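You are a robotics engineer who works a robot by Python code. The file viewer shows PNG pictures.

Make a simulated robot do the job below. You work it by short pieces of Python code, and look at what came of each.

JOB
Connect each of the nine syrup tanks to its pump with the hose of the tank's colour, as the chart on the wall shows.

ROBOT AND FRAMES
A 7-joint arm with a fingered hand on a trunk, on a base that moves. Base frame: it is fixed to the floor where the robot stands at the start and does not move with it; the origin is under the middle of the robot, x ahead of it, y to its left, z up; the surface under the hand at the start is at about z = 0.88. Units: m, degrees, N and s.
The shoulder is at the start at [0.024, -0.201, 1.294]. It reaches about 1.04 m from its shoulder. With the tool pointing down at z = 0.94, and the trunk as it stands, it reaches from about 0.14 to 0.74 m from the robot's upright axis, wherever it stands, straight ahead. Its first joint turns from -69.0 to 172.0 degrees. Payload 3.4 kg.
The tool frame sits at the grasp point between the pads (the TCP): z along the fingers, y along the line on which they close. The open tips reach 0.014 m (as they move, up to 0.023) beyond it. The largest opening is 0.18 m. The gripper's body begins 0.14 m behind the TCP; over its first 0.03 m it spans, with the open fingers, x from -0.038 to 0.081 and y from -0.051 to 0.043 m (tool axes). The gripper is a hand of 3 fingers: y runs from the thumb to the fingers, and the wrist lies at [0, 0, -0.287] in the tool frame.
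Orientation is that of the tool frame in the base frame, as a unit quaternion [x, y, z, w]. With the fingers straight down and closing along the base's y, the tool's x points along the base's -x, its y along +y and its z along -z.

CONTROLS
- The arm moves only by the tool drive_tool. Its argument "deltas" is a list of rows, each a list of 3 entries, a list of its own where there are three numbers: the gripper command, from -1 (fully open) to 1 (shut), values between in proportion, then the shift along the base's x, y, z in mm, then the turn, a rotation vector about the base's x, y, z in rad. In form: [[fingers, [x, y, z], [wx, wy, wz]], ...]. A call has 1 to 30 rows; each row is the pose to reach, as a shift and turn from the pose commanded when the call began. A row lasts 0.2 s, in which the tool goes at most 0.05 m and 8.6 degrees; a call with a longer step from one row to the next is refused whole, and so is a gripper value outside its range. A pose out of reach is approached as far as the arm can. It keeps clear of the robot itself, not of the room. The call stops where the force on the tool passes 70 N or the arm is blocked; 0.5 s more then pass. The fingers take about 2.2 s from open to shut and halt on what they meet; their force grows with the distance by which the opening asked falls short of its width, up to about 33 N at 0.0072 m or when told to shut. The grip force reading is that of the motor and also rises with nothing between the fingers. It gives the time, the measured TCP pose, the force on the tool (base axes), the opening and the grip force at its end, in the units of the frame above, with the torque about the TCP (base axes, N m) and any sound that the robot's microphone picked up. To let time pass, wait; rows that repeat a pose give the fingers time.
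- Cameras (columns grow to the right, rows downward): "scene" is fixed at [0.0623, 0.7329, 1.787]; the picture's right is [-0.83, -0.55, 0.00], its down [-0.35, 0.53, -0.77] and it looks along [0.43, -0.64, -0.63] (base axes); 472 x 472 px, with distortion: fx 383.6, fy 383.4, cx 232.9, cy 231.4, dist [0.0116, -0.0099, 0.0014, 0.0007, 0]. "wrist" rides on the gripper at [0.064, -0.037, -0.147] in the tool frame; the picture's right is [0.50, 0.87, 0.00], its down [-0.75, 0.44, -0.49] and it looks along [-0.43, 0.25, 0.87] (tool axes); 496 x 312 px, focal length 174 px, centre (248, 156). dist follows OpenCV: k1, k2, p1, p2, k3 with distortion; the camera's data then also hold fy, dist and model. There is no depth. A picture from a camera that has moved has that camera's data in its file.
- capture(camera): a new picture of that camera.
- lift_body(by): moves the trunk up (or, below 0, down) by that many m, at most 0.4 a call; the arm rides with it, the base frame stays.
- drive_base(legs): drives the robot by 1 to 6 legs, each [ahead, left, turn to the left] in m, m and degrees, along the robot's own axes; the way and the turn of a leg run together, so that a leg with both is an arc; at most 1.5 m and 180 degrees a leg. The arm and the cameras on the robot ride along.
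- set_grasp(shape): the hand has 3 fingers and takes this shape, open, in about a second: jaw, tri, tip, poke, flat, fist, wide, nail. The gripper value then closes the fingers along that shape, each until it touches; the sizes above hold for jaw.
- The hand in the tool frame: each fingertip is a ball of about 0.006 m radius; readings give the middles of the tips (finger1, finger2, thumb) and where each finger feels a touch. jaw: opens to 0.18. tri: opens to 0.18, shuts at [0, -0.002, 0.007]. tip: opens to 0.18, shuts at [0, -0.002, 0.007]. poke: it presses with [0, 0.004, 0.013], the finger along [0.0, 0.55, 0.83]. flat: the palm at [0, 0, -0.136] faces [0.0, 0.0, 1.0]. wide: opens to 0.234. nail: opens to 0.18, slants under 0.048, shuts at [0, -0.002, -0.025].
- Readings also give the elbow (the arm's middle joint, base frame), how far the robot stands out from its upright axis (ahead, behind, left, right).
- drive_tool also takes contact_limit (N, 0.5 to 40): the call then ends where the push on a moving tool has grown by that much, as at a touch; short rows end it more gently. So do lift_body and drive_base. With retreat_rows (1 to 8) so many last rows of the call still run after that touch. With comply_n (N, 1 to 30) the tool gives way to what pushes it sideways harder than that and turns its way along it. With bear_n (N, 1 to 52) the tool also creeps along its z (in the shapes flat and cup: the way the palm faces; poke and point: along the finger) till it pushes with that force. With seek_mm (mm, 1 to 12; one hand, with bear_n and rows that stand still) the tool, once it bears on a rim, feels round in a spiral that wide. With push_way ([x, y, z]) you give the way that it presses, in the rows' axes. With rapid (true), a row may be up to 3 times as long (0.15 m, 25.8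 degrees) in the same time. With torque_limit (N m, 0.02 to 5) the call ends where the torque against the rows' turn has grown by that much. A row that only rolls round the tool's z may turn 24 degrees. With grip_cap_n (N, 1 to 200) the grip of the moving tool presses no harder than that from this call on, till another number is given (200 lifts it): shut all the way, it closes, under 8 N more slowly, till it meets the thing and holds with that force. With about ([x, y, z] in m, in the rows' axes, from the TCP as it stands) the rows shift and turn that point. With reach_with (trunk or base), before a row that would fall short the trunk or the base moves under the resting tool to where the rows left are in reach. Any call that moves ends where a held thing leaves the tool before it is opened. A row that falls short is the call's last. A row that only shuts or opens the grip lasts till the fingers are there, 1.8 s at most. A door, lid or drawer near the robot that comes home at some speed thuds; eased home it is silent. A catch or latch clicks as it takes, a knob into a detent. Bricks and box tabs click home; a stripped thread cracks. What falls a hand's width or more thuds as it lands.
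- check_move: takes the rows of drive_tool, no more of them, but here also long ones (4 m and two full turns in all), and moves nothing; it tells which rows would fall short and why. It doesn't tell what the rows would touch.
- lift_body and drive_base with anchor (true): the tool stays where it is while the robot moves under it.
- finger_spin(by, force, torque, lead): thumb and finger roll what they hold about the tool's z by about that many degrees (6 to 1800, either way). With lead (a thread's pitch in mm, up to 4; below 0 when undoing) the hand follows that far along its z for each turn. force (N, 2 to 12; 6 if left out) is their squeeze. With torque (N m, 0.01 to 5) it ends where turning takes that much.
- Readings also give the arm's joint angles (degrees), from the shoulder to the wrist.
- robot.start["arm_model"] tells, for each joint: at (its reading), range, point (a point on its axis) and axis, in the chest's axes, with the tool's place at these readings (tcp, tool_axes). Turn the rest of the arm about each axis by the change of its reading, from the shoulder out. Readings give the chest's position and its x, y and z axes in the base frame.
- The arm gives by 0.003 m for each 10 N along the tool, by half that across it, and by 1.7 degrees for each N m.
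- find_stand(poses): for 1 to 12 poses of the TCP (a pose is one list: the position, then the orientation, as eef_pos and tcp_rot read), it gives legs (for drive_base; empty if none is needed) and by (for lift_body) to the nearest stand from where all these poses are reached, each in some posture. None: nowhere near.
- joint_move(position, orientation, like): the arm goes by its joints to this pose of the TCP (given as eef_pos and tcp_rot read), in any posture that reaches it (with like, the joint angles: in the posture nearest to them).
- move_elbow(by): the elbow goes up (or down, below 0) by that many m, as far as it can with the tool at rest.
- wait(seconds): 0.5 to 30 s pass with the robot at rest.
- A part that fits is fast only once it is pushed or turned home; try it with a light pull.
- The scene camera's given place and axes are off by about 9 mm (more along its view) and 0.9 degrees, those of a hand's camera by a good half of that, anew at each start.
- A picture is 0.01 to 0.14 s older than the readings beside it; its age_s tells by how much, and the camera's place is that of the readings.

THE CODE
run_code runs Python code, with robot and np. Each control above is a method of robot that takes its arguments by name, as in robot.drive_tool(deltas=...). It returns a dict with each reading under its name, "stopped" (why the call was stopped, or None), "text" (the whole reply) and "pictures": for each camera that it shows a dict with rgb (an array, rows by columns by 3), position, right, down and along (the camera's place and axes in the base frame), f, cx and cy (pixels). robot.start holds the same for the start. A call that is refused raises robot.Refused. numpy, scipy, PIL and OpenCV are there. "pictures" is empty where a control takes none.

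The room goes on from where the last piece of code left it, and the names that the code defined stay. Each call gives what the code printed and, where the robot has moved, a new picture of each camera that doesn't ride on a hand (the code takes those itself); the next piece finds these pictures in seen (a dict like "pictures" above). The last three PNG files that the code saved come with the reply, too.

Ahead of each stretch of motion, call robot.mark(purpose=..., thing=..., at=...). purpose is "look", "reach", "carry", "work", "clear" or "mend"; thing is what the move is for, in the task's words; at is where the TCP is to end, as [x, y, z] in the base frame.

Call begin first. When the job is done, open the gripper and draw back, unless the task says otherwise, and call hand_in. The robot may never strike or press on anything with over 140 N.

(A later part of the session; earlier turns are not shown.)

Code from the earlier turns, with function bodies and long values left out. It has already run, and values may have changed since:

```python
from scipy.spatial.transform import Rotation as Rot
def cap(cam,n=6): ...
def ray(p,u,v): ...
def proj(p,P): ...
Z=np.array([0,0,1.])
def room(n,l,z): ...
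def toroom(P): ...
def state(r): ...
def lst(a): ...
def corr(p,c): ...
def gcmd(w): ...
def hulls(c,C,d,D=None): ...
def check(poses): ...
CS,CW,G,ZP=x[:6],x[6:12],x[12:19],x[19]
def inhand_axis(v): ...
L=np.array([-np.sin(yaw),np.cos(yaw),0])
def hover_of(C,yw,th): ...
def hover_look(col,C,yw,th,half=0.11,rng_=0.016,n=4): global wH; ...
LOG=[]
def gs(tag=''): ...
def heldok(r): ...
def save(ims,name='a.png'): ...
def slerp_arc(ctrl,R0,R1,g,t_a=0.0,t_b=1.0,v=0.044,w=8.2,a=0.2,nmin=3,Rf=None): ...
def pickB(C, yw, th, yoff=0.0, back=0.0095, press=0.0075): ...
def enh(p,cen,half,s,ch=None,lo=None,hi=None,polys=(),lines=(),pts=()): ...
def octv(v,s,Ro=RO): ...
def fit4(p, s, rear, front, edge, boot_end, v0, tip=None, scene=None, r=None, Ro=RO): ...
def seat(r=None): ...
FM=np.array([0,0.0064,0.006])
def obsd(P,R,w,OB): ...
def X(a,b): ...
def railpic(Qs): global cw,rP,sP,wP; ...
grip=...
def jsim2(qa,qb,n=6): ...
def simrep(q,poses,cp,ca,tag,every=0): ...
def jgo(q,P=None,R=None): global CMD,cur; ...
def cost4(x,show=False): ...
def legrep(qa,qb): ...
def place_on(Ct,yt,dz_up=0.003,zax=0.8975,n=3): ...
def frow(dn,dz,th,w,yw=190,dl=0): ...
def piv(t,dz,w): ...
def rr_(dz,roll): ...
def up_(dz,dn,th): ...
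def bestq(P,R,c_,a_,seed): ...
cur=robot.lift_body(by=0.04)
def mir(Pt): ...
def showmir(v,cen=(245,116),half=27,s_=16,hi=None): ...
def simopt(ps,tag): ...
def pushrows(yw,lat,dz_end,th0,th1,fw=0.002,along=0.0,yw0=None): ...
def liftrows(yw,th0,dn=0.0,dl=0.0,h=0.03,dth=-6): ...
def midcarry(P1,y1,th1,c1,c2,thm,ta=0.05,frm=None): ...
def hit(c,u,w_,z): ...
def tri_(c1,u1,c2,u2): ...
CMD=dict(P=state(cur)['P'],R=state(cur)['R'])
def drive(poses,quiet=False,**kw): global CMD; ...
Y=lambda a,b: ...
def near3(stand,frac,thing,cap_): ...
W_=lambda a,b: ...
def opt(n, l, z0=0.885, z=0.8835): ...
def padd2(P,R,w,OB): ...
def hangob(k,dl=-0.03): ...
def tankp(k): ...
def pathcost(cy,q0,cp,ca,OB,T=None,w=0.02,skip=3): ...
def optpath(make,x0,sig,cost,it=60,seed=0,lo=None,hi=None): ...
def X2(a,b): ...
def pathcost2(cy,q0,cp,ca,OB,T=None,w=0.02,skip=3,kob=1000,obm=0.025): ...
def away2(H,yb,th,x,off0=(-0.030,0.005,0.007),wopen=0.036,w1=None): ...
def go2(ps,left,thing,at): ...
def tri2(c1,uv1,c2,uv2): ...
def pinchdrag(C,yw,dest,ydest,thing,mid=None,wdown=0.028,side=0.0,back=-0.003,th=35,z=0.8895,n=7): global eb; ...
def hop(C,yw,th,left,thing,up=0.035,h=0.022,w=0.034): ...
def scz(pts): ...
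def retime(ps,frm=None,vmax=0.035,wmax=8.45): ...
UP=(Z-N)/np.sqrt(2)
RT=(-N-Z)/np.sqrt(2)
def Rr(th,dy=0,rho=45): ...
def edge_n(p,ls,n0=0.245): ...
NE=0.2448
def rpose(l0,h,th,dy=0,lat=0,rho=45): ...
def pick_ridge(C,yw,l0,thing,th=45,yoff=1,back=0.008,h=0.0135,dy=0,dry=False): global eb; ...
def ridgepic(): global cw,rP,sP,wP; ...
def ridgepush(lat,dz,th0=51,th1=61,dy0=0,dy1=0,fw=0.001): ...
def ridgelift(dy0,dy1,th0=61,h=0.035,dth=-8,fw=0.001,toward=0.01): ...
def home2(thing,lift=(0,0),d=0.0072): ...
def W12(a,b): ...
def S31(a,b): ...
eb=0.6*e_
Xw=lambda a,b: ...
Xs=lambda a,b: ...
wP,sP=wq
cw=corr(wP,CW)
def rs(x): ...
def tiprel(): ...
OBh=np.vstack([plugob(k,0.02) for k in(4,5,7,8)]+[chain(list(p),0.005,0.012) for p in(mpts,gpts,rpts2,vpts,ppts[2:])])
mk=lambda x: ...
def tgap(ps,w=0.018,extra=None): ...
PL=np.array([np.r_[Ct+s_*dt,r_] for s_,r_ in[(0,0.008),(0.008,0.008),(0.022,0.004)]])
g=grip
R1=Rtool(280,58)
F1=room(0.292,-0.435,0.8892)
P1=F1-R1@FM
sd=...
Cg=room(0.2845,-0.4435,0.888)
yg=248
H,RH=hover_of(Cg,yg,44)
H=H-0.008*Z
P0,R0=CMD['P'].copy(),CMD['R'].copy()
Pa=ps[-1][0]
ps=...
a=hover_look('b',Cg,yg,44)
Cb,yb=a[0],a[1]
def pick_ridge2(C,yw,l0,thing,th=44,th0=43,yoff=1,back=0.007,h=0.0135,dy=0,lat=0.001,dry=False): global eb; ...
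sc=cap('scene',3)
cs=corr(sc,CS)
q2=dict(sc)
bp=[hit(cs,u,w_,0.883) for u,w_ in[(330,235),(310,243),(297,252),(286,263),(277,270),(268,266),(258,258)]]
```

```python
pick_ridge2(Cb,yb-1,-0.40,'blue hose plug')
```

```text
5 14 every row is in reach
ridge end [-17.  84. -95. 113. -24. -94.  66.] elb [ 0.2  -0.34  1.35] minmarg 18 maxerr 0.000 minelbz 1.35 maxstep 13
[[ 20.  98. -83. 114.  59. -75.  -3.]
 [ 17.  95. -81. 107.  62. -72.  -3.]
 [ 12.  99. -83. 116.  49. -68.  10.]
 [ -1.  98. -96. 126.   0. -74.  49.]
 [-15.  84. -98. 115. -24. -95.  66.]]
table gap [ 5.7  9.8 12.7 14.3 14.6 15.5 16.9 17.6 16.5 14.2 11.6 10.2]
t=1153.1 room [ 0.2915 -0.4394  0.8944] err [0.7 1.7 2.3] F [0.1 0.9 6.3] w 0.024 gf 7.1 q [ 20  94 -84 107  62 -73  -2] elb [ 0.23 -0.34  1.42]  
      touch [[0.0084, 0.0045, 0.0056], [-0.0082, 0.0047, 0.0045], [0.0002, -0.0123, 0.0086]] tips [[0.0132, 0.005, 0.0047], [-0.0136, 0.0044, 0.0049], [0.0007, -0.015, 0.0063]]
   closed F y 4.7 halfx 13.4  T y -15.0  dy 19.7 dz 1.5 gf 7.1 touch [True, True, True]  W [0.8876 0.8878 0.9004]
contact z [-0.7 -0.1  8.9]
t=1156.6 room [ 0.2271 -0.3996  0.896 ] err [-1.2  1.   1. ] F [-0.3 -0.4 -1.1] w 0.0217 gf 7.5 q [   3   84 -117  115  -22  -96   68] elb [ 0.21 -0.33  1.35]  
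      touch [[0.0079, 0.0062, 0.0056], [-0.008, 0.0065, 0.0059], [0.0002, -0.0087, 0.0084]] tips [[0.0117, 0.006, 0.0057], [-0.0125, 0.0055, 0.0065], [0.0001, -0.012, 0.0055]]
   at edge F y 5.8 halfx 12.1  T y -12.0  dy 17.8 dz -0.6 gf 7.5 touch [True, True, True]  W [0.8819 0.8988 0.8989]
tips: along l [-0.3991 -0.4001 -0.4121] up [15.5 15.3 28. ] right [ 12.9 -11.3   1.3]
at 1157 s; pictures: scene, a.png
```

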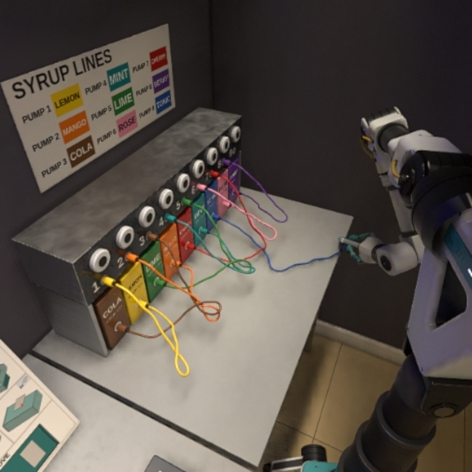

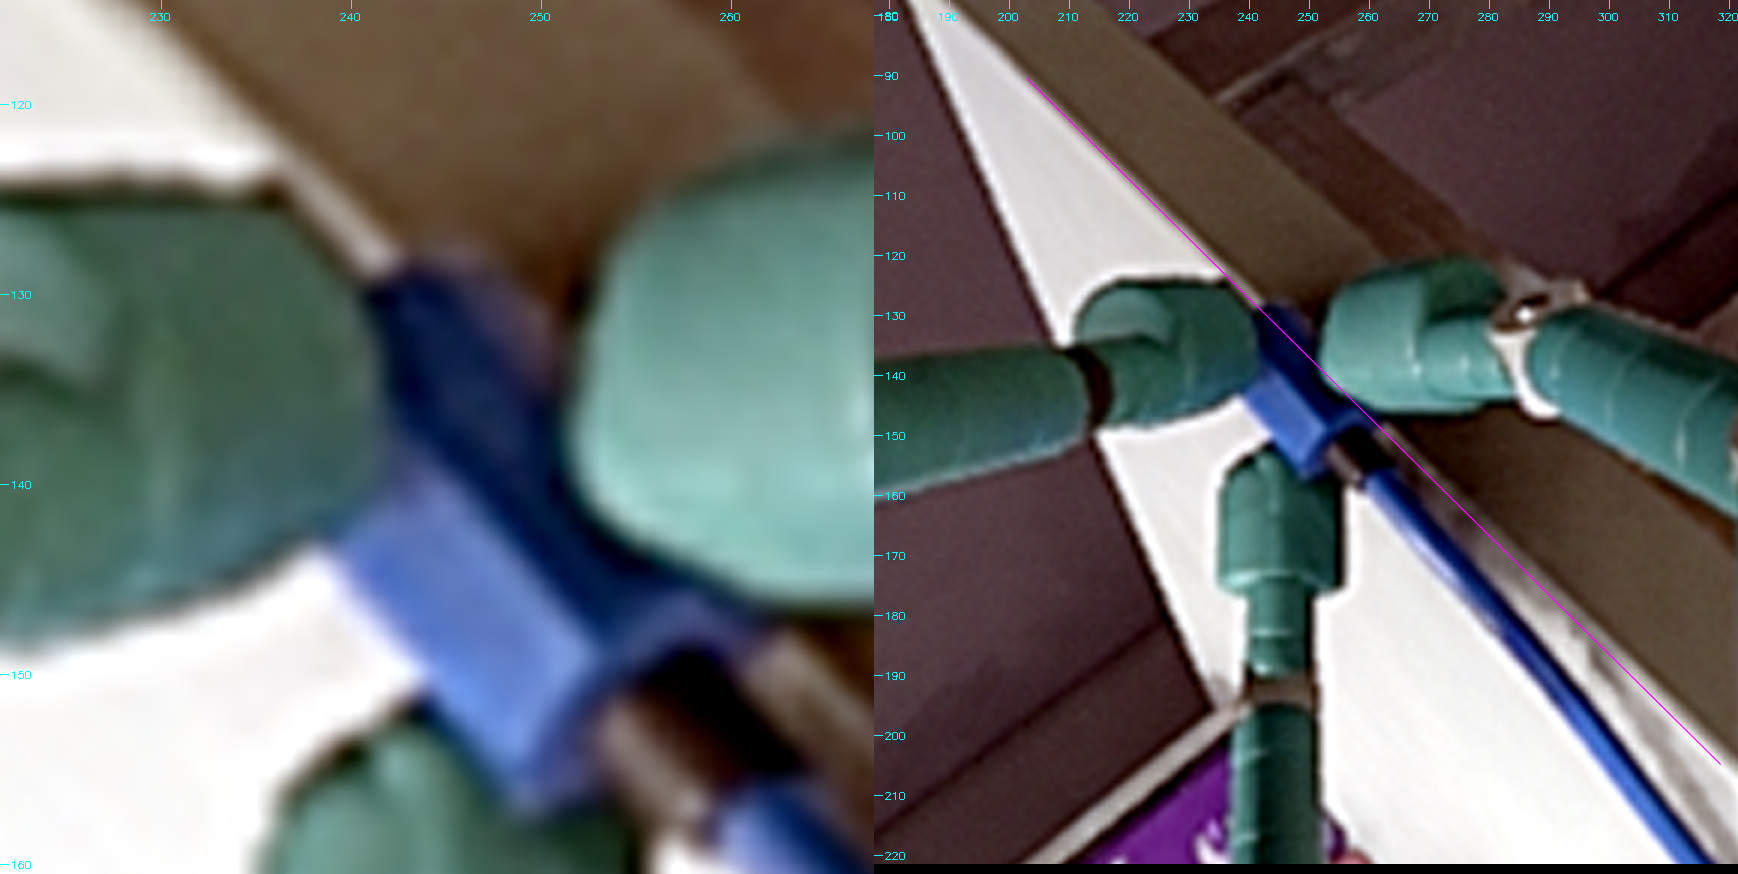

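```python
q=dict(wP);q['rgb']=255*(wP['rgb']/255)**0.5
vv=fit4(wP,sP,{0:X(520,765),1:X(595,665)},{},[X(325,545),X(420,685),X(525,815),X(440,245),X(495,270),X(555,340),X(375,280)],X(742,812),np.array([0,0.002,0.012,45,0,0]),tip=None)
C_,d_,Vr,Vf=octv(vv,sP);E0=room(NE-0.0015,0,0.88)
print('plug centre up/right of edge',((C_-E0)@UP*1e3).round(1),((C_-E0)@RT*1e3).round(1),'dir up/right',(d_@UP).round(3),(d_@RT).round(3))
# where the seen edge lies: offset of the ray plane from the nominal edge
for px in[X(150,15),X(215,85),X(280,150),X(830,700)]:
    o,d=ray(cw,*px);nrm=np.cross(d,L);nrm/=np.linalg.norm(nrm);print('edge offset',((o-room(NE,0,0.88))@nrm*1e3).round(1),'along',toroom(nrm).round(2))
print('rows now vs cmd',(toroom(sP['P']-CMD['P'])*1e3).round(1),np.degrees(Rot.from_matrix(sP['R']@CMD['R'].T).as_rotvec()).round(1))
save([enh(q,(248,140),25,18,polys=[proj(cw,Vr),proj(cw,Vf)]+hulls(cw,C_,d_)[1:])],'a.png')
```

```text
v [ -0.       0.0009   0.0099  38.9075   7.1715 -39.6601] sd [0.5 0.3 1.2 2.4 1.6 4.4] 
res [ 0.  -0.7 -0.1  0.8 -0.8  0.8  1.5  1.6 -0.3 -0.2  0.3 -0.4  0.  -0.8 -0.7  0.3 -1.1]
along [-5.2 -7.3  7.1] above [ 0.1 -0.3 11.5] side [ 11.3 -12.9  -2. ] tip px [233.6 124.5] dir [-0.146 -0.989 -0.039] tip rel [-474.2 -244.6 -231. ]
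plug centre up/right of edge 14.8 0.0 dir up/right 0.076 0.131
edge offset -1.2 along [0.39 0.   0.92]
edge offset -0.9 along [0.38 0.   0.92]
edge offset -0.9 along [0.38 0.   0.92]
edge offset -0.6 along [ 0.38 -0.    0.92]
rows now vs cmd [-1.1  1.   0.9] [ 0.  -0.  -0.4]
at 1157 s; pictures: a.png
```

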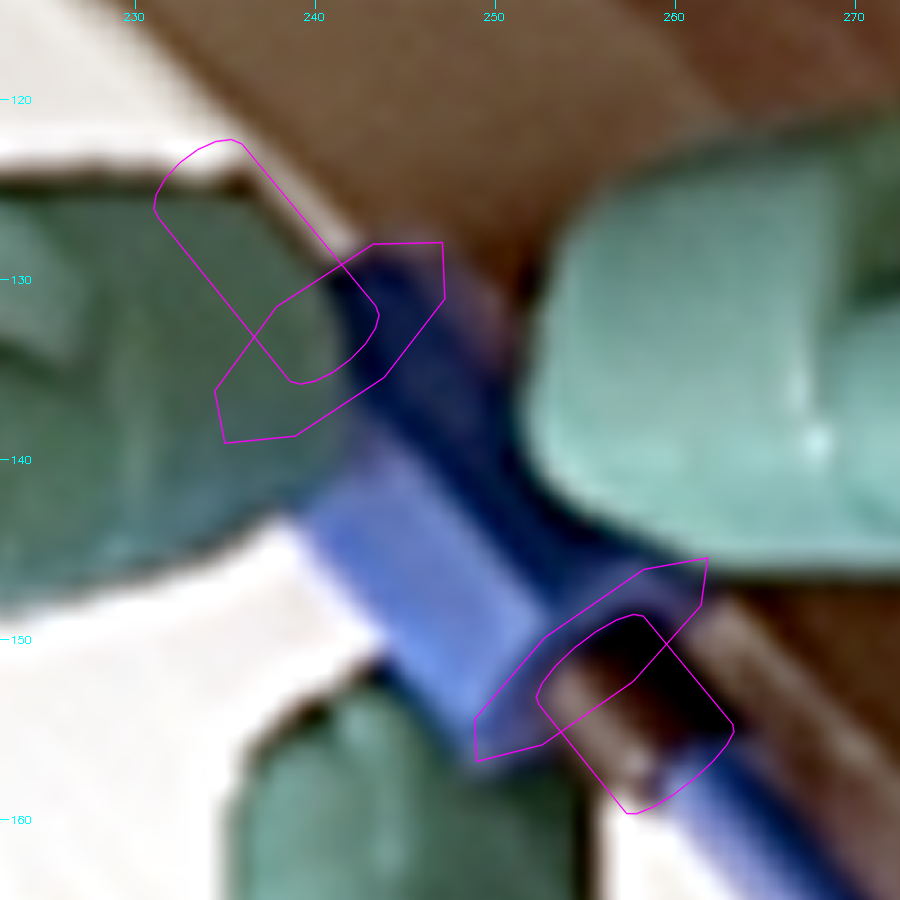

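```python
F0=CMD['P']+CMD['R']@FM;ps=[]
for t,th,dy in[(0.25,40.5,2),(0.6,38,4),(0.9,37.5,5),(1.0,37.5,5)]:
    R=Rr(th,dy);ps.append((F0-0.0003*RT*min(1,2*t)-0.0066*t*UP-R@FM,R,grip))
print(check(ps).split('\nfingertips')[0][:200],tgap(ps))
robot.mark(purpose='work',thing="blue hose plug, laid on the table's edge",at=lst(ps[-1][0]))
r=drive(ps,contact_limit=2.5);gs('on edge');ridgepic()
```

```text
every row is in reach [9.1 7.6 6.1 5.7]
t=1161.0 room [ 0.2304 -0.4019  0.8922] err [-0.9 -1.3  0.5] F [-1.6 -0.8  1.2] w 0.0223 gf 7.5 q [   1   84 -118  111  -29  -94   68] elb [ 0.21 -0.33  1.35] STOP stopped in row 4: the force on the tool changed by as much as was asked; th 
      touch [[0.0089, 0.0068, 0.0067], [-0.0076, 0.0058, 0.0046], [0.0003, -0.0109, 0.0102]] tips [[0.0115, 0.0072, 0.0053], [-0.0125, 0.0055, 0.0065], [-0.0007, -0.0133, 0.0063]]
   on edge F y 6.3 halfx 12.0  T y -13.3  dy 19.6 dz 0.4 gf 7.5 touch [True, True, True]  W [0.8779 0.895  0.8957]
tips: along l [-0.4004 -0.4006 -0.4162] up [10.2 10.3 22. ] right [ 13.2 -10.9  -0.3]
at 1161 s; pictures: scene, a.png
```

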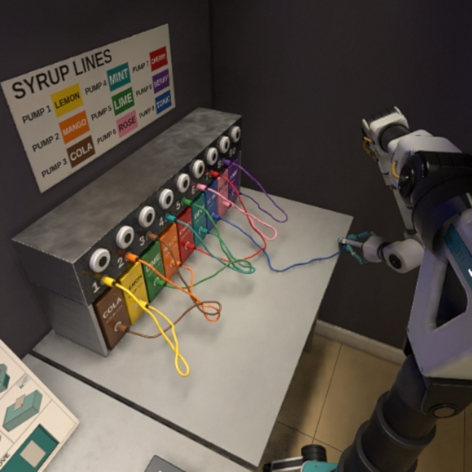

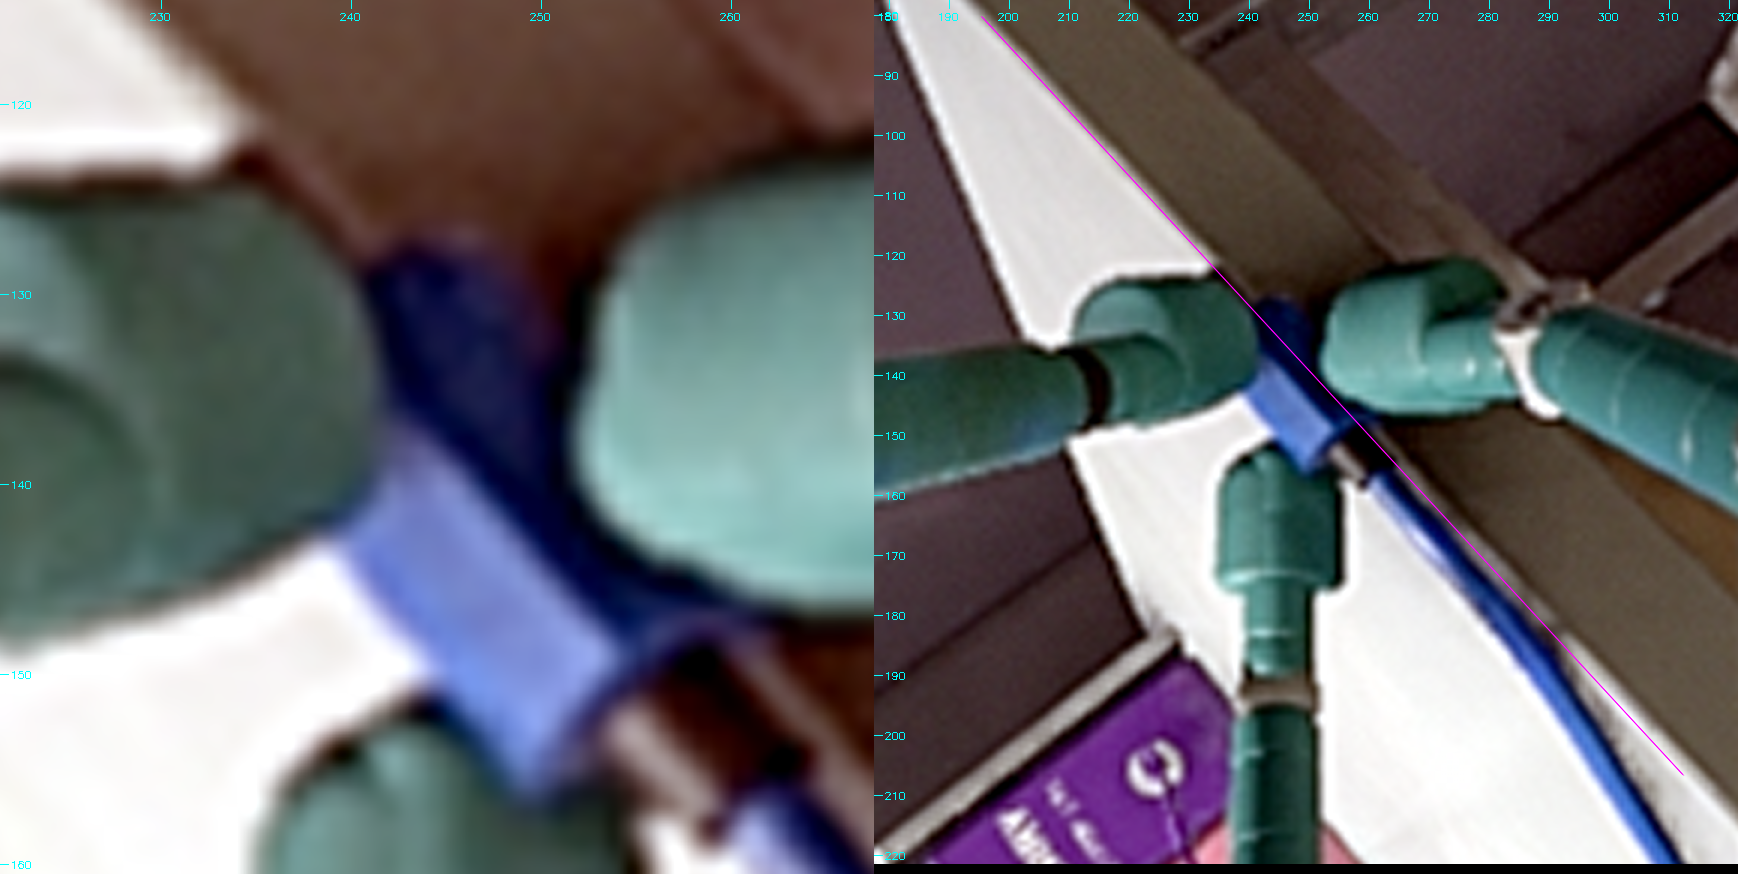

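```python
F0=CMD['P']+CMD['R']@FM;ps=[]
for t,th in[(0.15,39),(0.35,43),(0.55,48.5),(0.75,54),(0.9,58),(1,60),(1,60)]:
    R=Rr(th,5-3*t);ps.append((F0-0.001*t*L-0.0085*t*UP-R@FM,R,gcmd(0.006)))
print(check(ps).split('\nfingertips')[0][:200],tgap(ps))
robot.mark(purpose='work',thing='blue hose plug, seated deeper between the fingers',at=lst(ps[-1][0]))
r=drive(ps,grip_cap_n=3,contact_limit=7);gs('pushed');ridgepic()
```

```text
every row is in reach [5.9 4.6 3.4 2.3 1.4 0.8 0.8]
t=1162.9 room [ 0.2371 -0.3975  0.8856] err [-0.2  0.8  0.2] F [-0.3 -0.2  1.4] w 0.0234 gf 3.1 q [   6   75 -110  112   -1 -108   62] elb [ 0.22 -0.31  1.29]  
      touch [[0.0077, 0.0026, 0.004], [-0.008, 0.0043, 0.0021], [-0.0004, -0.0136, 0.0092]] tips [[0.0124, 0.0064, 0.0062], [-0.0122, 0.0073, 0.0058], [-0.0001, -0.0175, 0.0066]]
   pushed F y 6.8 halfx 12.3  T y -17.5  dy 24.4 dz 0.6 gf 3.1 touch [True, True, True]  W [0.8708 0.8877 0.8944]
tips: along l [-0.4001 -0.3986 -0.4119] up [ 0.8  0.2 21.4] right [ 13.8 -10.7   1. ]
at 1163 s; pictures: scene, a.png
```

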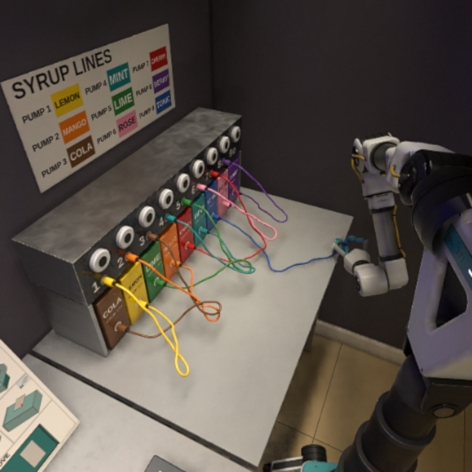

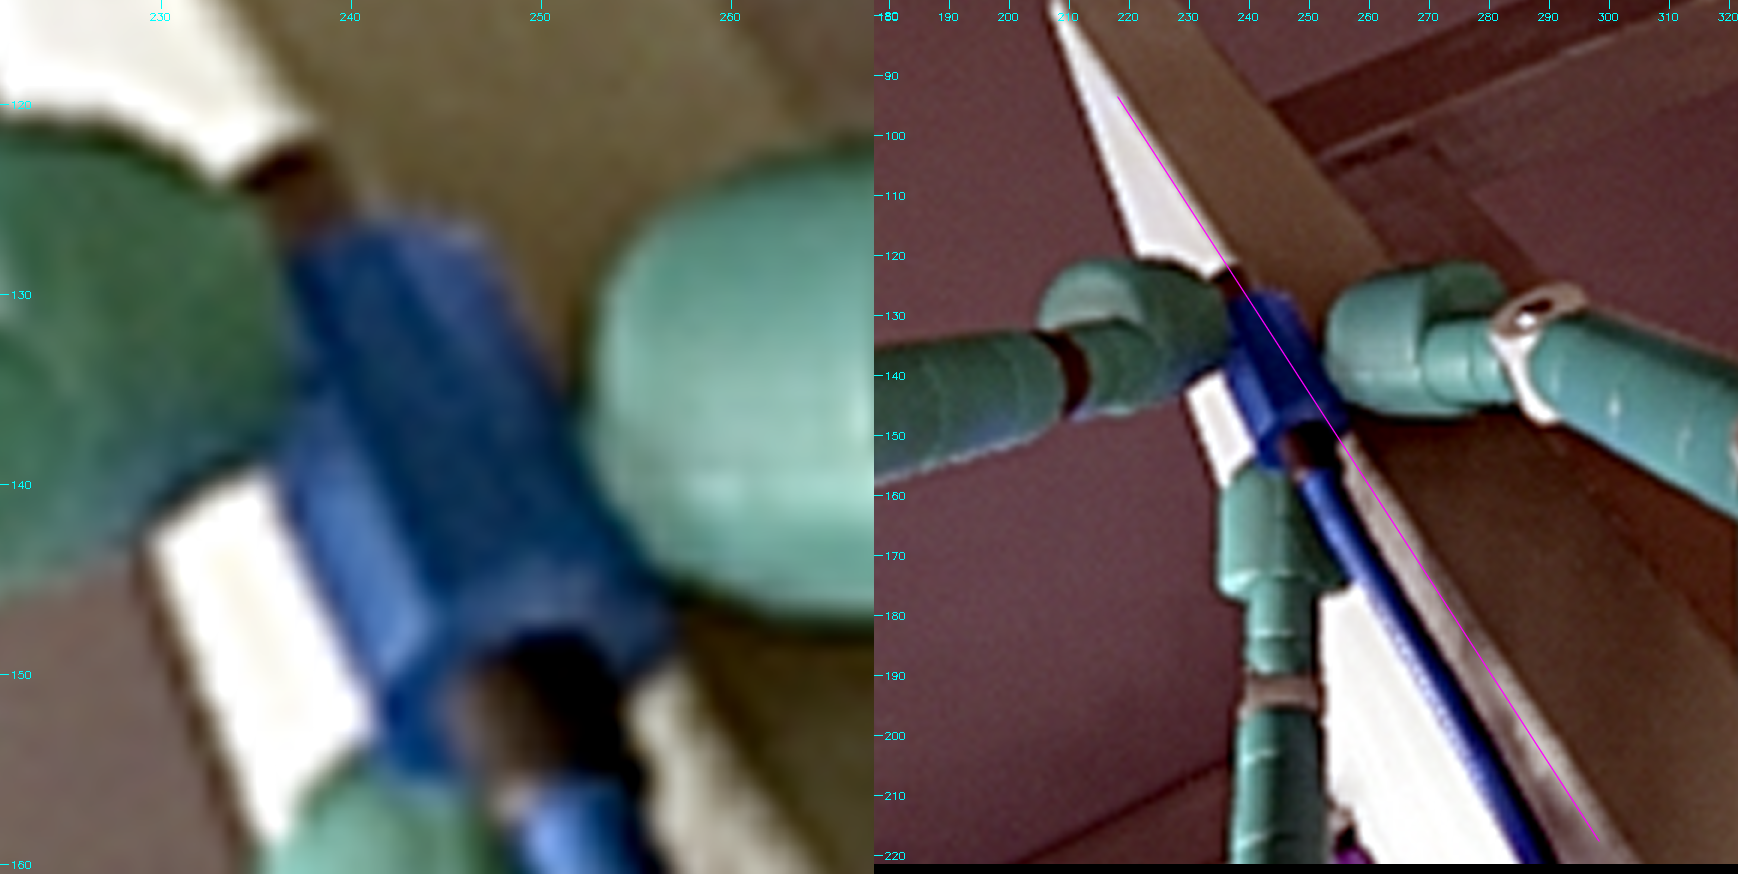

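```python
ps=ridgelift(2,0,th0=60);print(check(ps).split('\nfingertips')[0][:200],tgap(ps))
robot.mark(purpose='carry',thing='blue hose plug',at=lst(ps[-1][0]))
r=drive(ps,grip_cap_n=7);gs('lifted');ridgepic()
```

```text
every row is in reach [ 0.7  1.8  7.  15.  23.6 27. ]
t=1164.6 room [ 0.2237 -0.3996  0.9201] err [ 1.   0.9 -0.6] F [ 0.9 -0.5 -0.9] w 0.0213 gf 7.2 q [   2   84 -112  120  -12 -103   65] elb [ 0.21 -0.33  1.35]  
      touch [[0.01, 0.0031, 0.0045], [-0.0065, 0.0032, 0.004], [0.0006, -0.0105, 0.0067]] tips [[0.0126, 0.0048, 0.0057], [-0.0113, 0.0032, 0.0048], [-0.0001, -0.0139, 0.0057]]
   lifted F y 4.0 halfx 11.9  T y -13.9  dy 17.9 dz 0.5 gf 7.2 touch [True, True, True]  W [0.906  0.9242 0.9254]
tips: along l [-0.4011 -0.4015 -0.4126] up [36.  37.8 50.8] right [ -0.8 -24.7 -13.4]
at 1165 s; pictures: scene, a.png
```

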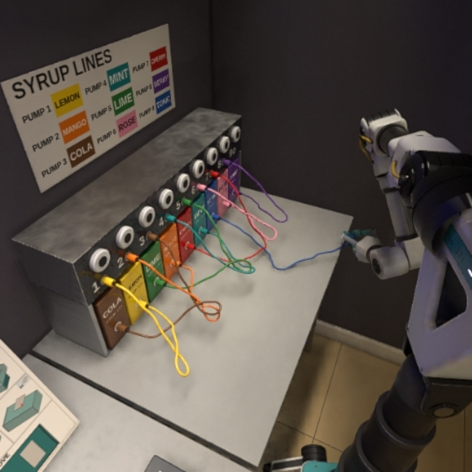

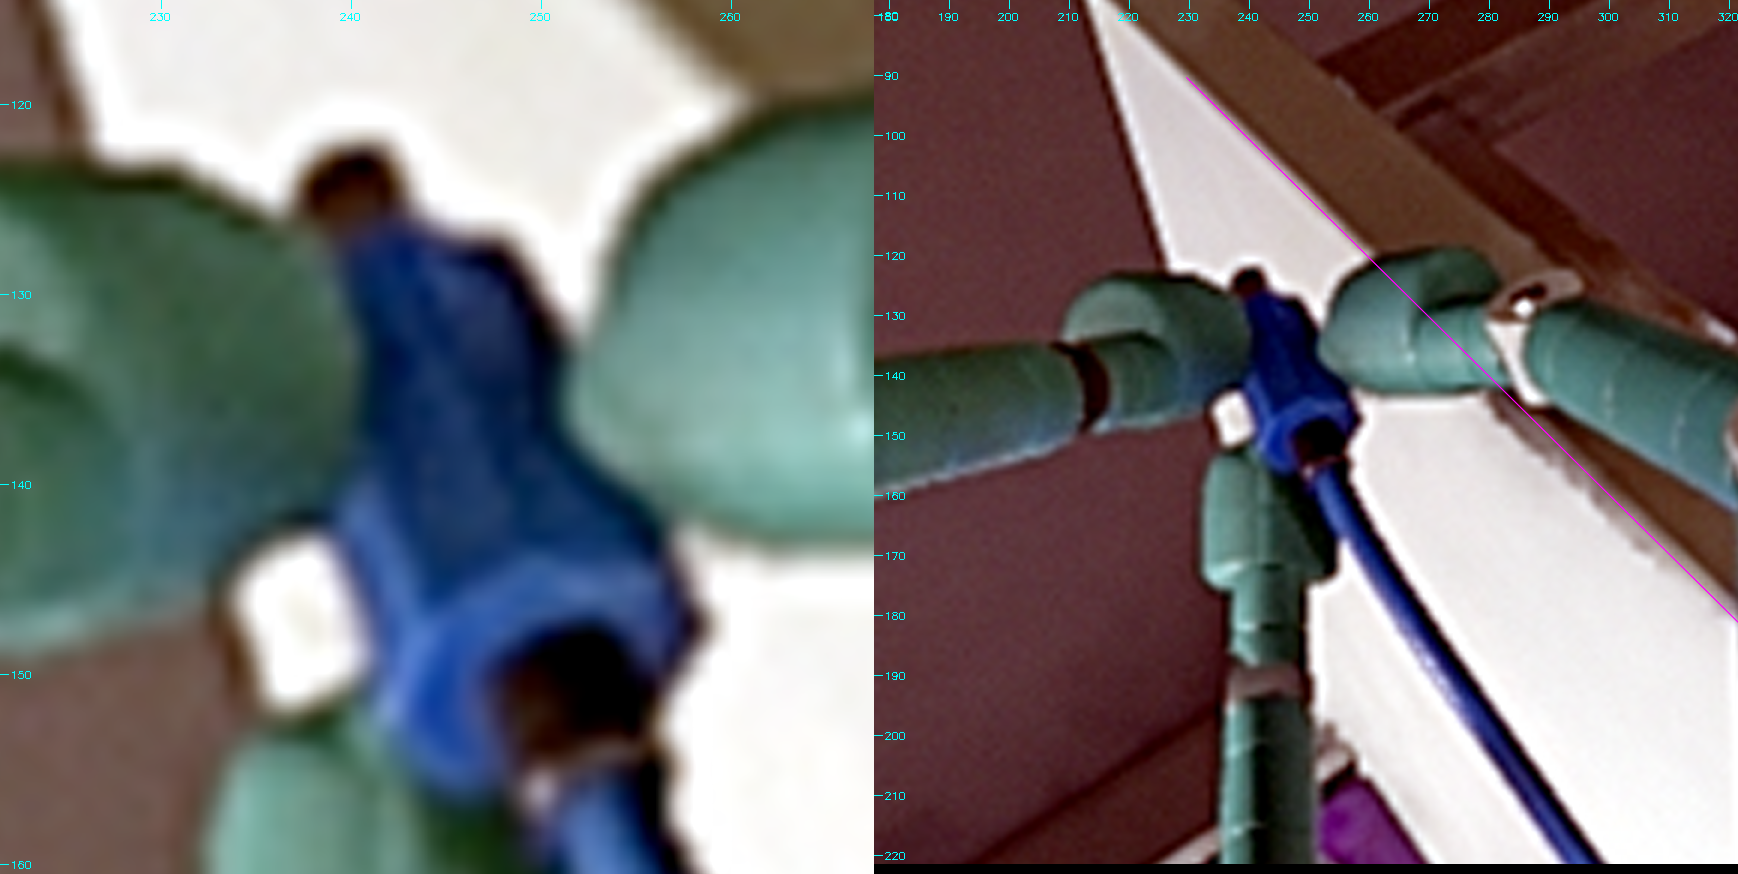

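```python
q=dict(wP);q['rgb']=255*(wP['rgb']/255)**0.5
vv=fit4(wP,sP,{0:X(378,715),1:X(425,612),2:X(535,555),3:X(660,555),4:X(712,622)},{2:X(400,222),3:X(500,240)},[X(330,535),X(365,640),X(410,775),X(460,800),X(560,345),X(690,690)],X(597,765),np.array([0,-0.002,0.008,62,5,0]),tip=X(352,190))
C_,d_,Vr,Vf=octv(vv,sP)
save([enh(q,(248,140),25,18,polys=[proj(cw,Vr),proj(cw,Vf)]+hulls(cw,C_,d_)[1:])],'a.png')
for t,r_ in LOG:
    if t in('lifted','arrived','near','pressed'):
        T=np.array(r_['fingertips'])*1e3;print(t,r_['time'],'halfx %.1f dy %.1f gf %.1f'%((T[0,0]-T[1,0])/2,T[:2,1].mean()-T[2,1],r_['grip_force']),r_.get('heard') or '',end=' | ' if t!='pressed' else '\n')
```

```text
v [  0.0013  -0.0016   0.0074  64.1175   7.5764 -57.4795] sd [0.5 0.3 1.2 0.7 0.7 1.5] 
res [ 0.5  0.  -0.2  1.   0.5  0.  -0.   0.4 -0.4  0.7 -0.1  1.3  1.5  0.1 -1.8 -1.3  2.6  2.8 -1.8  1.5 -0.   1.8 -1.   0.9 -1.3 -0.4  0.3  0.6]
along [-3.  -6.2  3.5] above [-5.  -3.1 11.8] side [ 10.5 -13.1  -3.1] tip px [239.7 124.8] dir [ 0.046 -0.969 -0.243] tip rel [-476.9 -245.3 -209.8]
lifted 149.7 halfx 10.7 dy 12.9 gf 14.3  | pressed 174.6 halfx 6.7 dy 6.2 gf 0.2 
pressed 219.5 halfx 11.7 dy 9.7 gf 21.5 
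pressed 221.1 halfx 8.1 dy -1.6 gf 8.0 snap
pressed 252.8 halfx 11.9 dy 10.8 gf 15.0 
pressed 271.4 halfx 1.7 dy 11.4 gf 24.2 
lifted 321.6 halfx 9.0 dy 21.5 gf 10.0  | near 366.9 halfx 11.2 dy 20.0 gf 7.9  | pressed 374.9 halfx 10.4 dy 17.6 gf 21.9 snap
near 415.1 halfx 11.2 dy 18.9 gf 8.1  | pressed 419.7 halfx 10.3 dy 16.4 gf 22.2 
near 457.8 halfx 12.9 dy 19.4 gf 7.3  | pressed 466.4 halfx 10.4 dy 14.6 gf 0.1 
near 475.9 halfx 11.3 dy 21.4 gf 7.6  | pressed 482.7 halfx 10.1 dy 18.3 gf 21.8 
lifted 507.0 halfx 11.7 dy 19.8 gf 5.4  | near 514.4 halfx 10.1 dy 17.9 gf 8.1  | pressed 518.6 halfx 9.7 dy 15.2 gf 21.6 snap
near 552.9 halfx 12.6 dy 17.9 gf 7.6  | pressed 559.9 halfx 11.0 dy 9.9 gf 20.0 snap
pressed 583.8 halfx 12.3 dy 20.7 gf 0.0 
near 614.5 halfx 12.6 dy 16.6 gf 7.5  | pressed 617.6 halfx 15.9 dy 19.3 gf 0.1 
near 652.7 halfx 11.1 dy 15.9 gf 14.9  | pressed 656.7 halfx 10.3 dy 15.6 gf 20.8 snap
lifted 689.1 halfx 9.2 dy 23.6 gf 5.0  | near 709.4 halfx 8.2 dy 20.3 gf 10.6  | pressed 714.3 halfx 6.9 dy 20.6 gf 17.4 snap
lifted 790.4 halfx 9.3 dy 20.8 gf 7.8  | near 806.5 halfx 8.6 dy 19.7 gf 13.9  | pressed 810.3 halfx 7.5 dy 20.1 gf 19.5 snap
lifted 832.5 halfx 9.7 dy 19.9 gf 7.9  | near 881.8 halfx 7.2 dy 21.2 gf 13.0  | pressed 885.4 halfx 6.1 dy 21.0 gf 18.9 snap
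lifted 915.6 halfx 9.7 dy 21.9 gf 7.9  | arrived 931.3 halfx 8.4 dy 21.8 gf 9.5  | near 933.3 halfx 8.3 dy 21.5 gf 14.3  | pressed 947.1 halfx 4.3 dy 20.9 gf 19.0 
lifted 974.4 halfx 10.1 dy 22.4 gf 7.1  | arrived 987.1 halfx 9.4 dy 21.6 gf 7.5  | near 988.0 halfx 8.9 dy 21.7 gf 11.5  | pressed 991.8 halfx 8.2 dy 19.2 gf 19.2 snap
lifted 1010.8 halfx 9.8 dy 21.2 gf 7.1  | arrived 1017.4 halfx 9.9 dy 20.3 gf 7.4  | near 1019.7 halfx 8.8 dy 19.6 gf 11.0  | pressed 1024.0 halfx 7.8 dy 20.5 gf 19.5 snap
lifted 1047.2 halfx 9.0 dy 22.1 gf 6.8  | arrived 1054.4 halfx 8.4 dy 21.6 gf 6.9  | near 1057.8 halfx 8.1 dy 21.1 gf 10.8  | pressed 1066.5 halfx 7.2 dy 21.2 gf 19.2 snap
lifted 1100.2 halfx 9.9 dy 21.8 gf 6.6  | arrived 1106.1 halfx 9.9 dy 21.3 gf 7.6  | near 1111.1 halfx 8.0 dy 20.6 gf 11.0  | pressed 1123.0 halfx 7.2 dy 20.6 gf 19.5 snap
lifted 1164.6 halfx 11.9 dy 17.9 gf 7.2  |
at 1165 s; pictures: a.png
```

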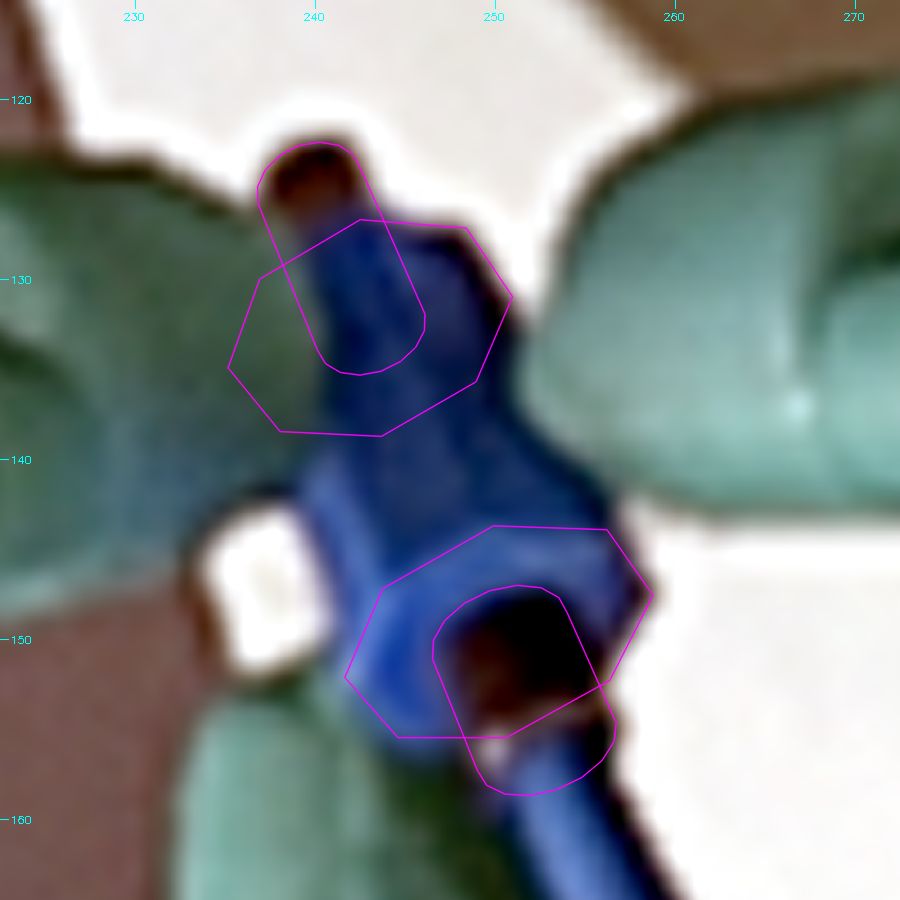

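```python
Ct,dt=inhand_axis(vv);P0,R0=CMD['P'].copy(),CMD['R'].copy()
R1=Rr(62,6);print('plug dir up/right',((R1@dt)@UP).round(3),((R1@dt)@RT).round(3))
P1=room(NE,-0.412,0.88)+0.0085*UP+0.0012*RT-R1@Ct;Pn=P1+0.005*UP
ps=slerp_arc([P0,P0+0.3*(Pn-P0),Pn+0.010*UP,Pn],R0,R1,grip,0.0,0.85,v=0.012,w=5,a=0.15,nmin=5)
print(len(ps),tgap(ps),check(ps+[(P1-0.006*UP,R1,grip)]).split('\nfingertips')[0][:200]);s=state(cur);simrep(s['q'],ps+[(P1-0.006*UP,R1,grip)],s['cp'],s['ca'],'x')
robot.mark(purpose='mend',thing="blue hose plug, laid on the table's edge to deepen the grip",at=lst(P1))
r=drive(ps);s=state(cur);e=s['P']-CMD['P'];print('err up/right',(e@UP*1e3).round(1),(e@RT*1e3).round(1))
b=-0.6*(e@RT)*RT
r=drive([(Pn+b-0.0025*UP,R1,grip),(Pn+b-0.0045*UP,R1,grip),(Pn+b-0.006*UP,R1,grip)],contact_limit=2.0);gs('on edge');ridgepic()
```

```text
plug dir up/right -0.037 0.028
5 [23.2 17.4 12.8  9.3  6.1] every row is in reach
x end [  -9.   72.  -92.  106.   -5. -109.   55.] elb [ 0.19 -0.32  1.28] minmarg 5 maxerr 0.000 minelbz 1.28 maxstep 5
t=1169.1 room [ 0.2348 -0.4036  0.8906] err [1.5 1.  0. ] F [-0.1 -0.2 -0.7] w 0.0199 gf 6.6 q [   4   73 -109  109   -1 -111   61] elb [ 0.21 -0.31  1.28]  
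      touch [[0.0092, 0.0039, 0.0068], [-0.0069, 0.0045, 0.005], [0.0013, -0.0091, 0.0077]] tips [[0.0132, 0.0061, 0.0062], [-0.0113, 0.0049, 0.0056], [-0.0003, -0.0132, 0.0066]]
err up/right -1.1 -1.1
t=1170.5 room [ 0.2359 -0.4045  0.8877] err [ 0.8  0.2 -1.3] F [-1.3 -0.4  0.4] w 0.0201 gf 6.9 q [   4   73 -108  109   -1 -111   61] elb [ 0.21 -0.31  1.28] STOP stopped in row 3: the force on the tool changed by as much as was asked; th 
      touch [[0.0086, 0.0035, 0.0063], [-0.0072, 0.004, 0.005], [0.0006, -0.0108, 0.0084]] tips [[0.0132, 0.0055, 0.0068], [-0.0113, 0.0049, 0.0056], [0.0001, -0.0141, 0.0059]]
   on edge F y 5.2 halfx 12.2  T y -14.1  dy 19.3 dz -0.3 gf 6.9 touch [True, True, True]  W [0.873  0.8909 0.8953]
tips: along l [-0.4092 -0.4061 -0.4162] up [ 3.7  4.8 21.5] right [ 13.7 -10.7  -0.2]
at 1171 s; pictures: scene, a.png
```

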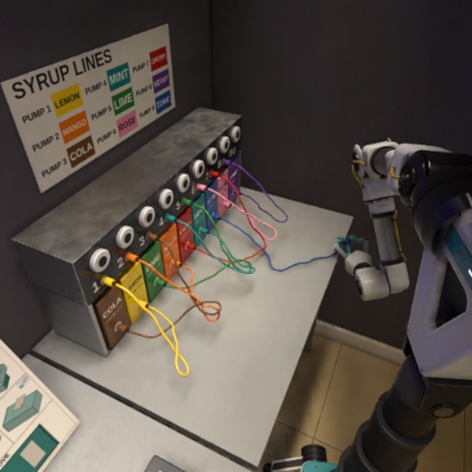

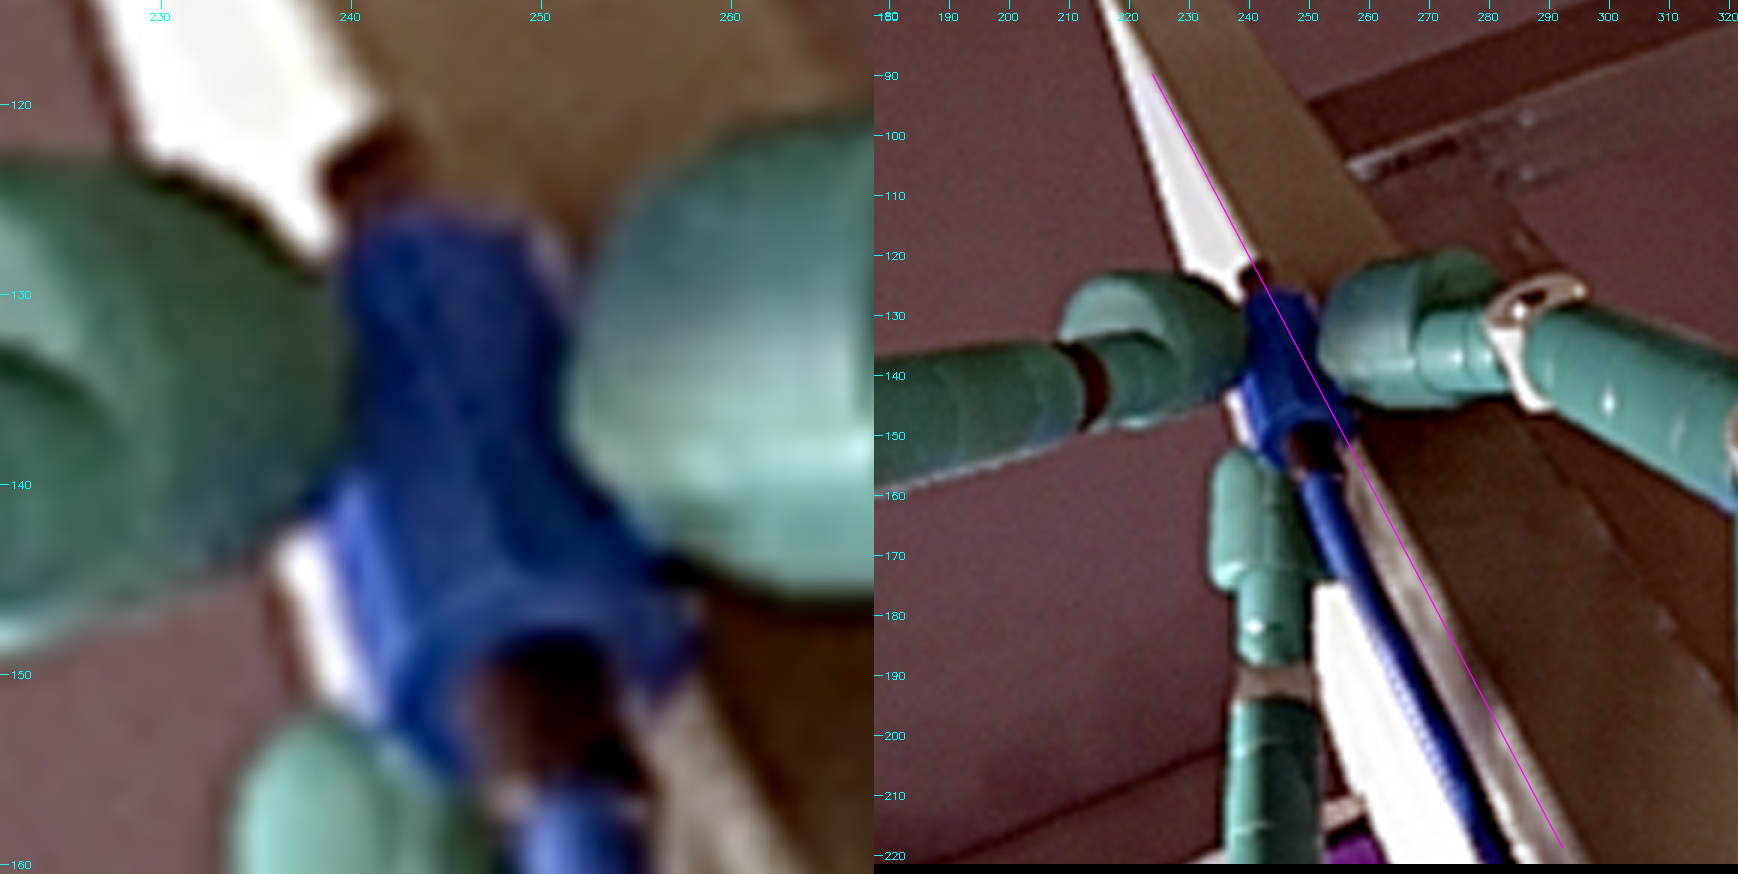

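```python
P,R=CMD['P'].copy(),CMD['R'].copy();F0=P+R@FM
ps=[]
for t in(0.2,0.5,0.8,1,1):
    R2=Rr(62-1.0*t,6-2*t);ps.append((F0-0.0053*t*UP-0.0005*t*L-R2@FM,R2,grip))
robot.mark(purpose='work',thing='blue hose plug, seated deeper between the fingers',at=lst(ps[-1][0]))
r=drive(ps,grip_cap_n=3,contact_limit=7);gs('pushed');ridgepic()
```

```text
t=1172.4 room [ 0.2372 -0.4055  0.8849] err [-1.7 -0.1 -0.4] F [-4.3  0.7  1.1] w 0.0197 gf 3.4 q [   4   74 -108  110   -1 -109   61] elb [ 0.21 -0.31  1.28]  
      touch [[0.0078, 0.004, 0.006], [-0.0059, 0.0051, 0.0038], [0.0003, -0.0119, 0.0077]] tips [[0.0118, 0.006, 0.0066], [-0.0106, 0.0064, 0.0055], [-0.0006, -0.0159, 0.0075]]
   pushed F y 6.2 halfx 11.2  T y -15.9  dy 22.1 dz 1.5 gf 3.4 touch [True, True, True]  W [0.8707 0.8867 0.8933]
tips: along l [-0.4091 -0.4066 -0.4196] up [ 0.4  0.6 19.3] right [13.5 -8.8  0.5]
at 1172 s; pictures: scene, a.png
```

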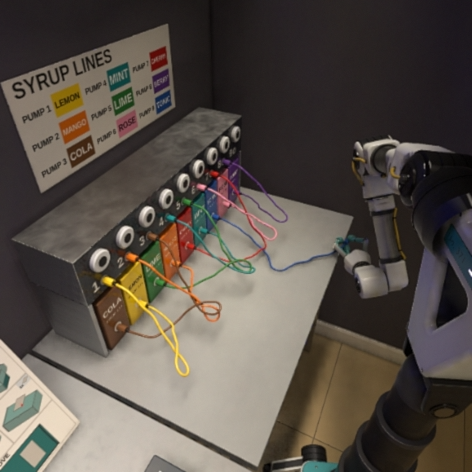

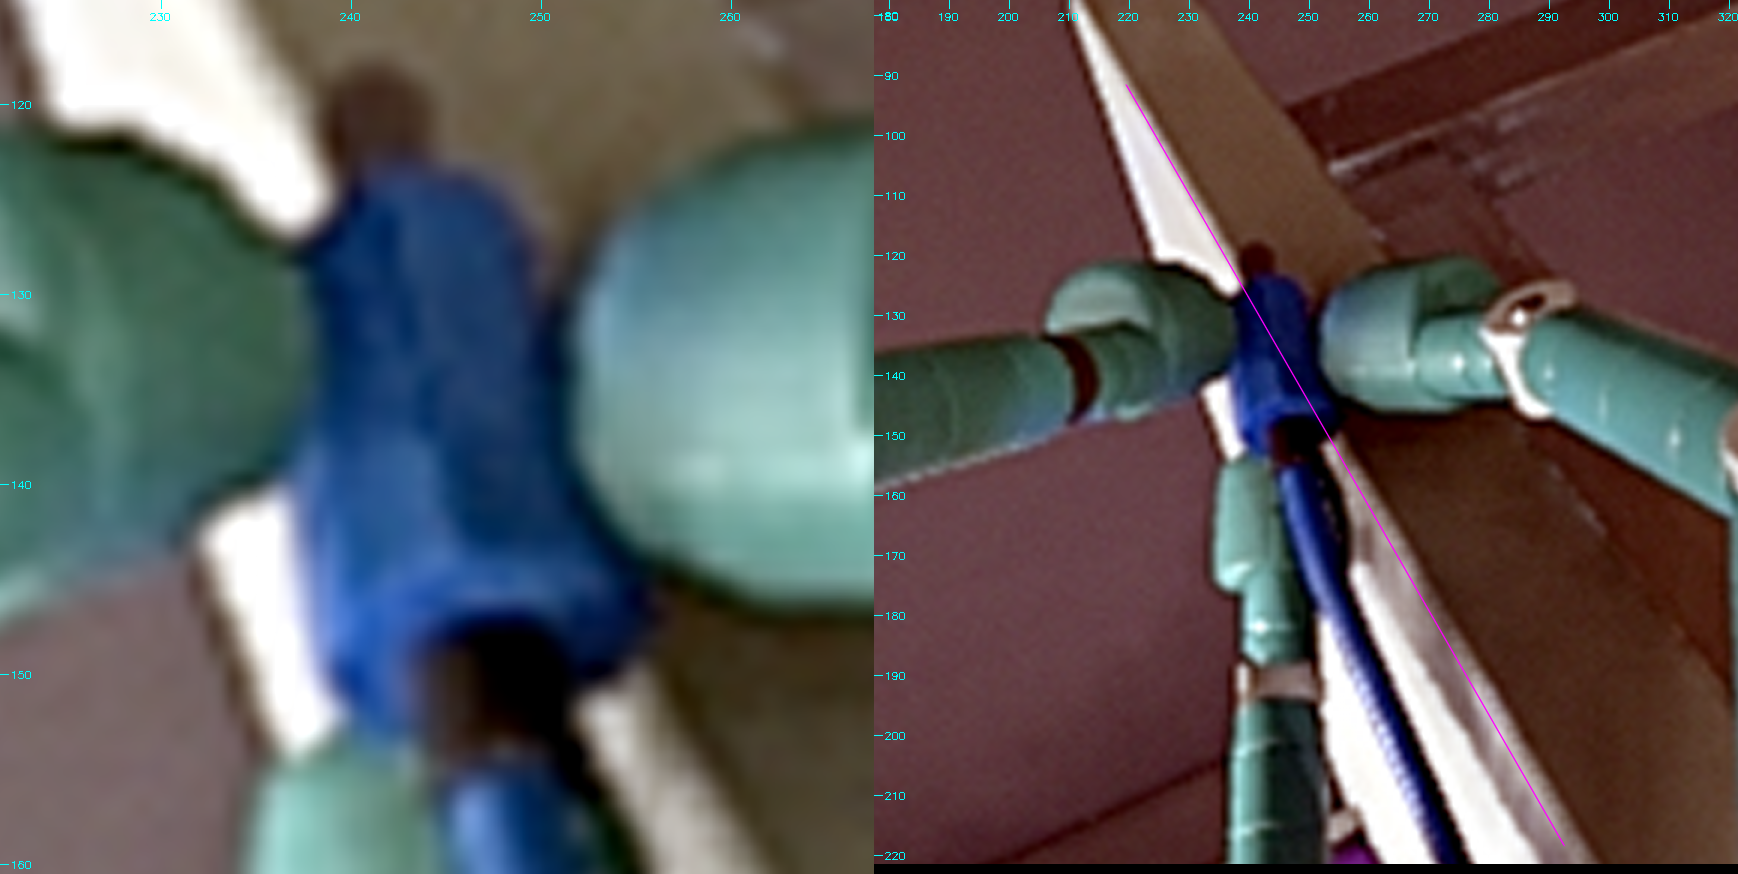

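```python
q=dict(wP);q['rgb']=255*(wP['rgb']/255)**0.5
vv=fit4(wP,sP,{0:X(330,665),1:X(365,585),2:X(480,555),3:X(605,560),4:X(655,612)},{2:X(395,163),3:X(480,178)},[X(292,490),X(310,640),X(360,735),X(530,260),X(635,655),X(320,235)],X(500,757),np.array([0.002,-0.004,0.008,64,15,0]),tip=X(375,105))
C_,d_,Vr,Vf=octv(vv,sP);E0=room(NE-0.0015,0,0.88)
print('plug centre up/right of edge',((C_-E0)@UP*1e3).round(1),((C_-E0)@RT*1e3).round(1),'dir up/right',(d_@UP).round(3),(d_@RT).round(3))
save([enh(q,(248,136),25,18,polys=[proj(cw,Vr),proj(cw,Vf)]+hulls(cw,C_,d_)[1:])],'a.png')
```

```text
v [  0.0015  -0.0038   0.0104  65.1371  16.679  -54.2778] sd [0.4 0.2 1.1 0.7 0.7 1.6] 
res [-1.   1.  -0.5  1.2 -0.2 -1.1 -0.5 -0.7 -0.6  0.3 -0.4  2.   3.5  1.8 -1.   0.5  2.  -2.7  1.1 -2.7  1.2  1.3 -2.   0.7  0.4 -0.2  0.7  0.7]
along [ -4.7 -12.2   1.4] above [-7.3 -7.2 12.2] side [ 10.9 -10.2  -3.8] tip px [240.5 120.3] dir [-0.118 -0.971 -0.206] tip rel [-468.3 -254.7 -242.8]
plug centre up/right of edge 5.9 1.7 dir up/right -0.062 0.229
at 1172 s; pictures: a.png
```

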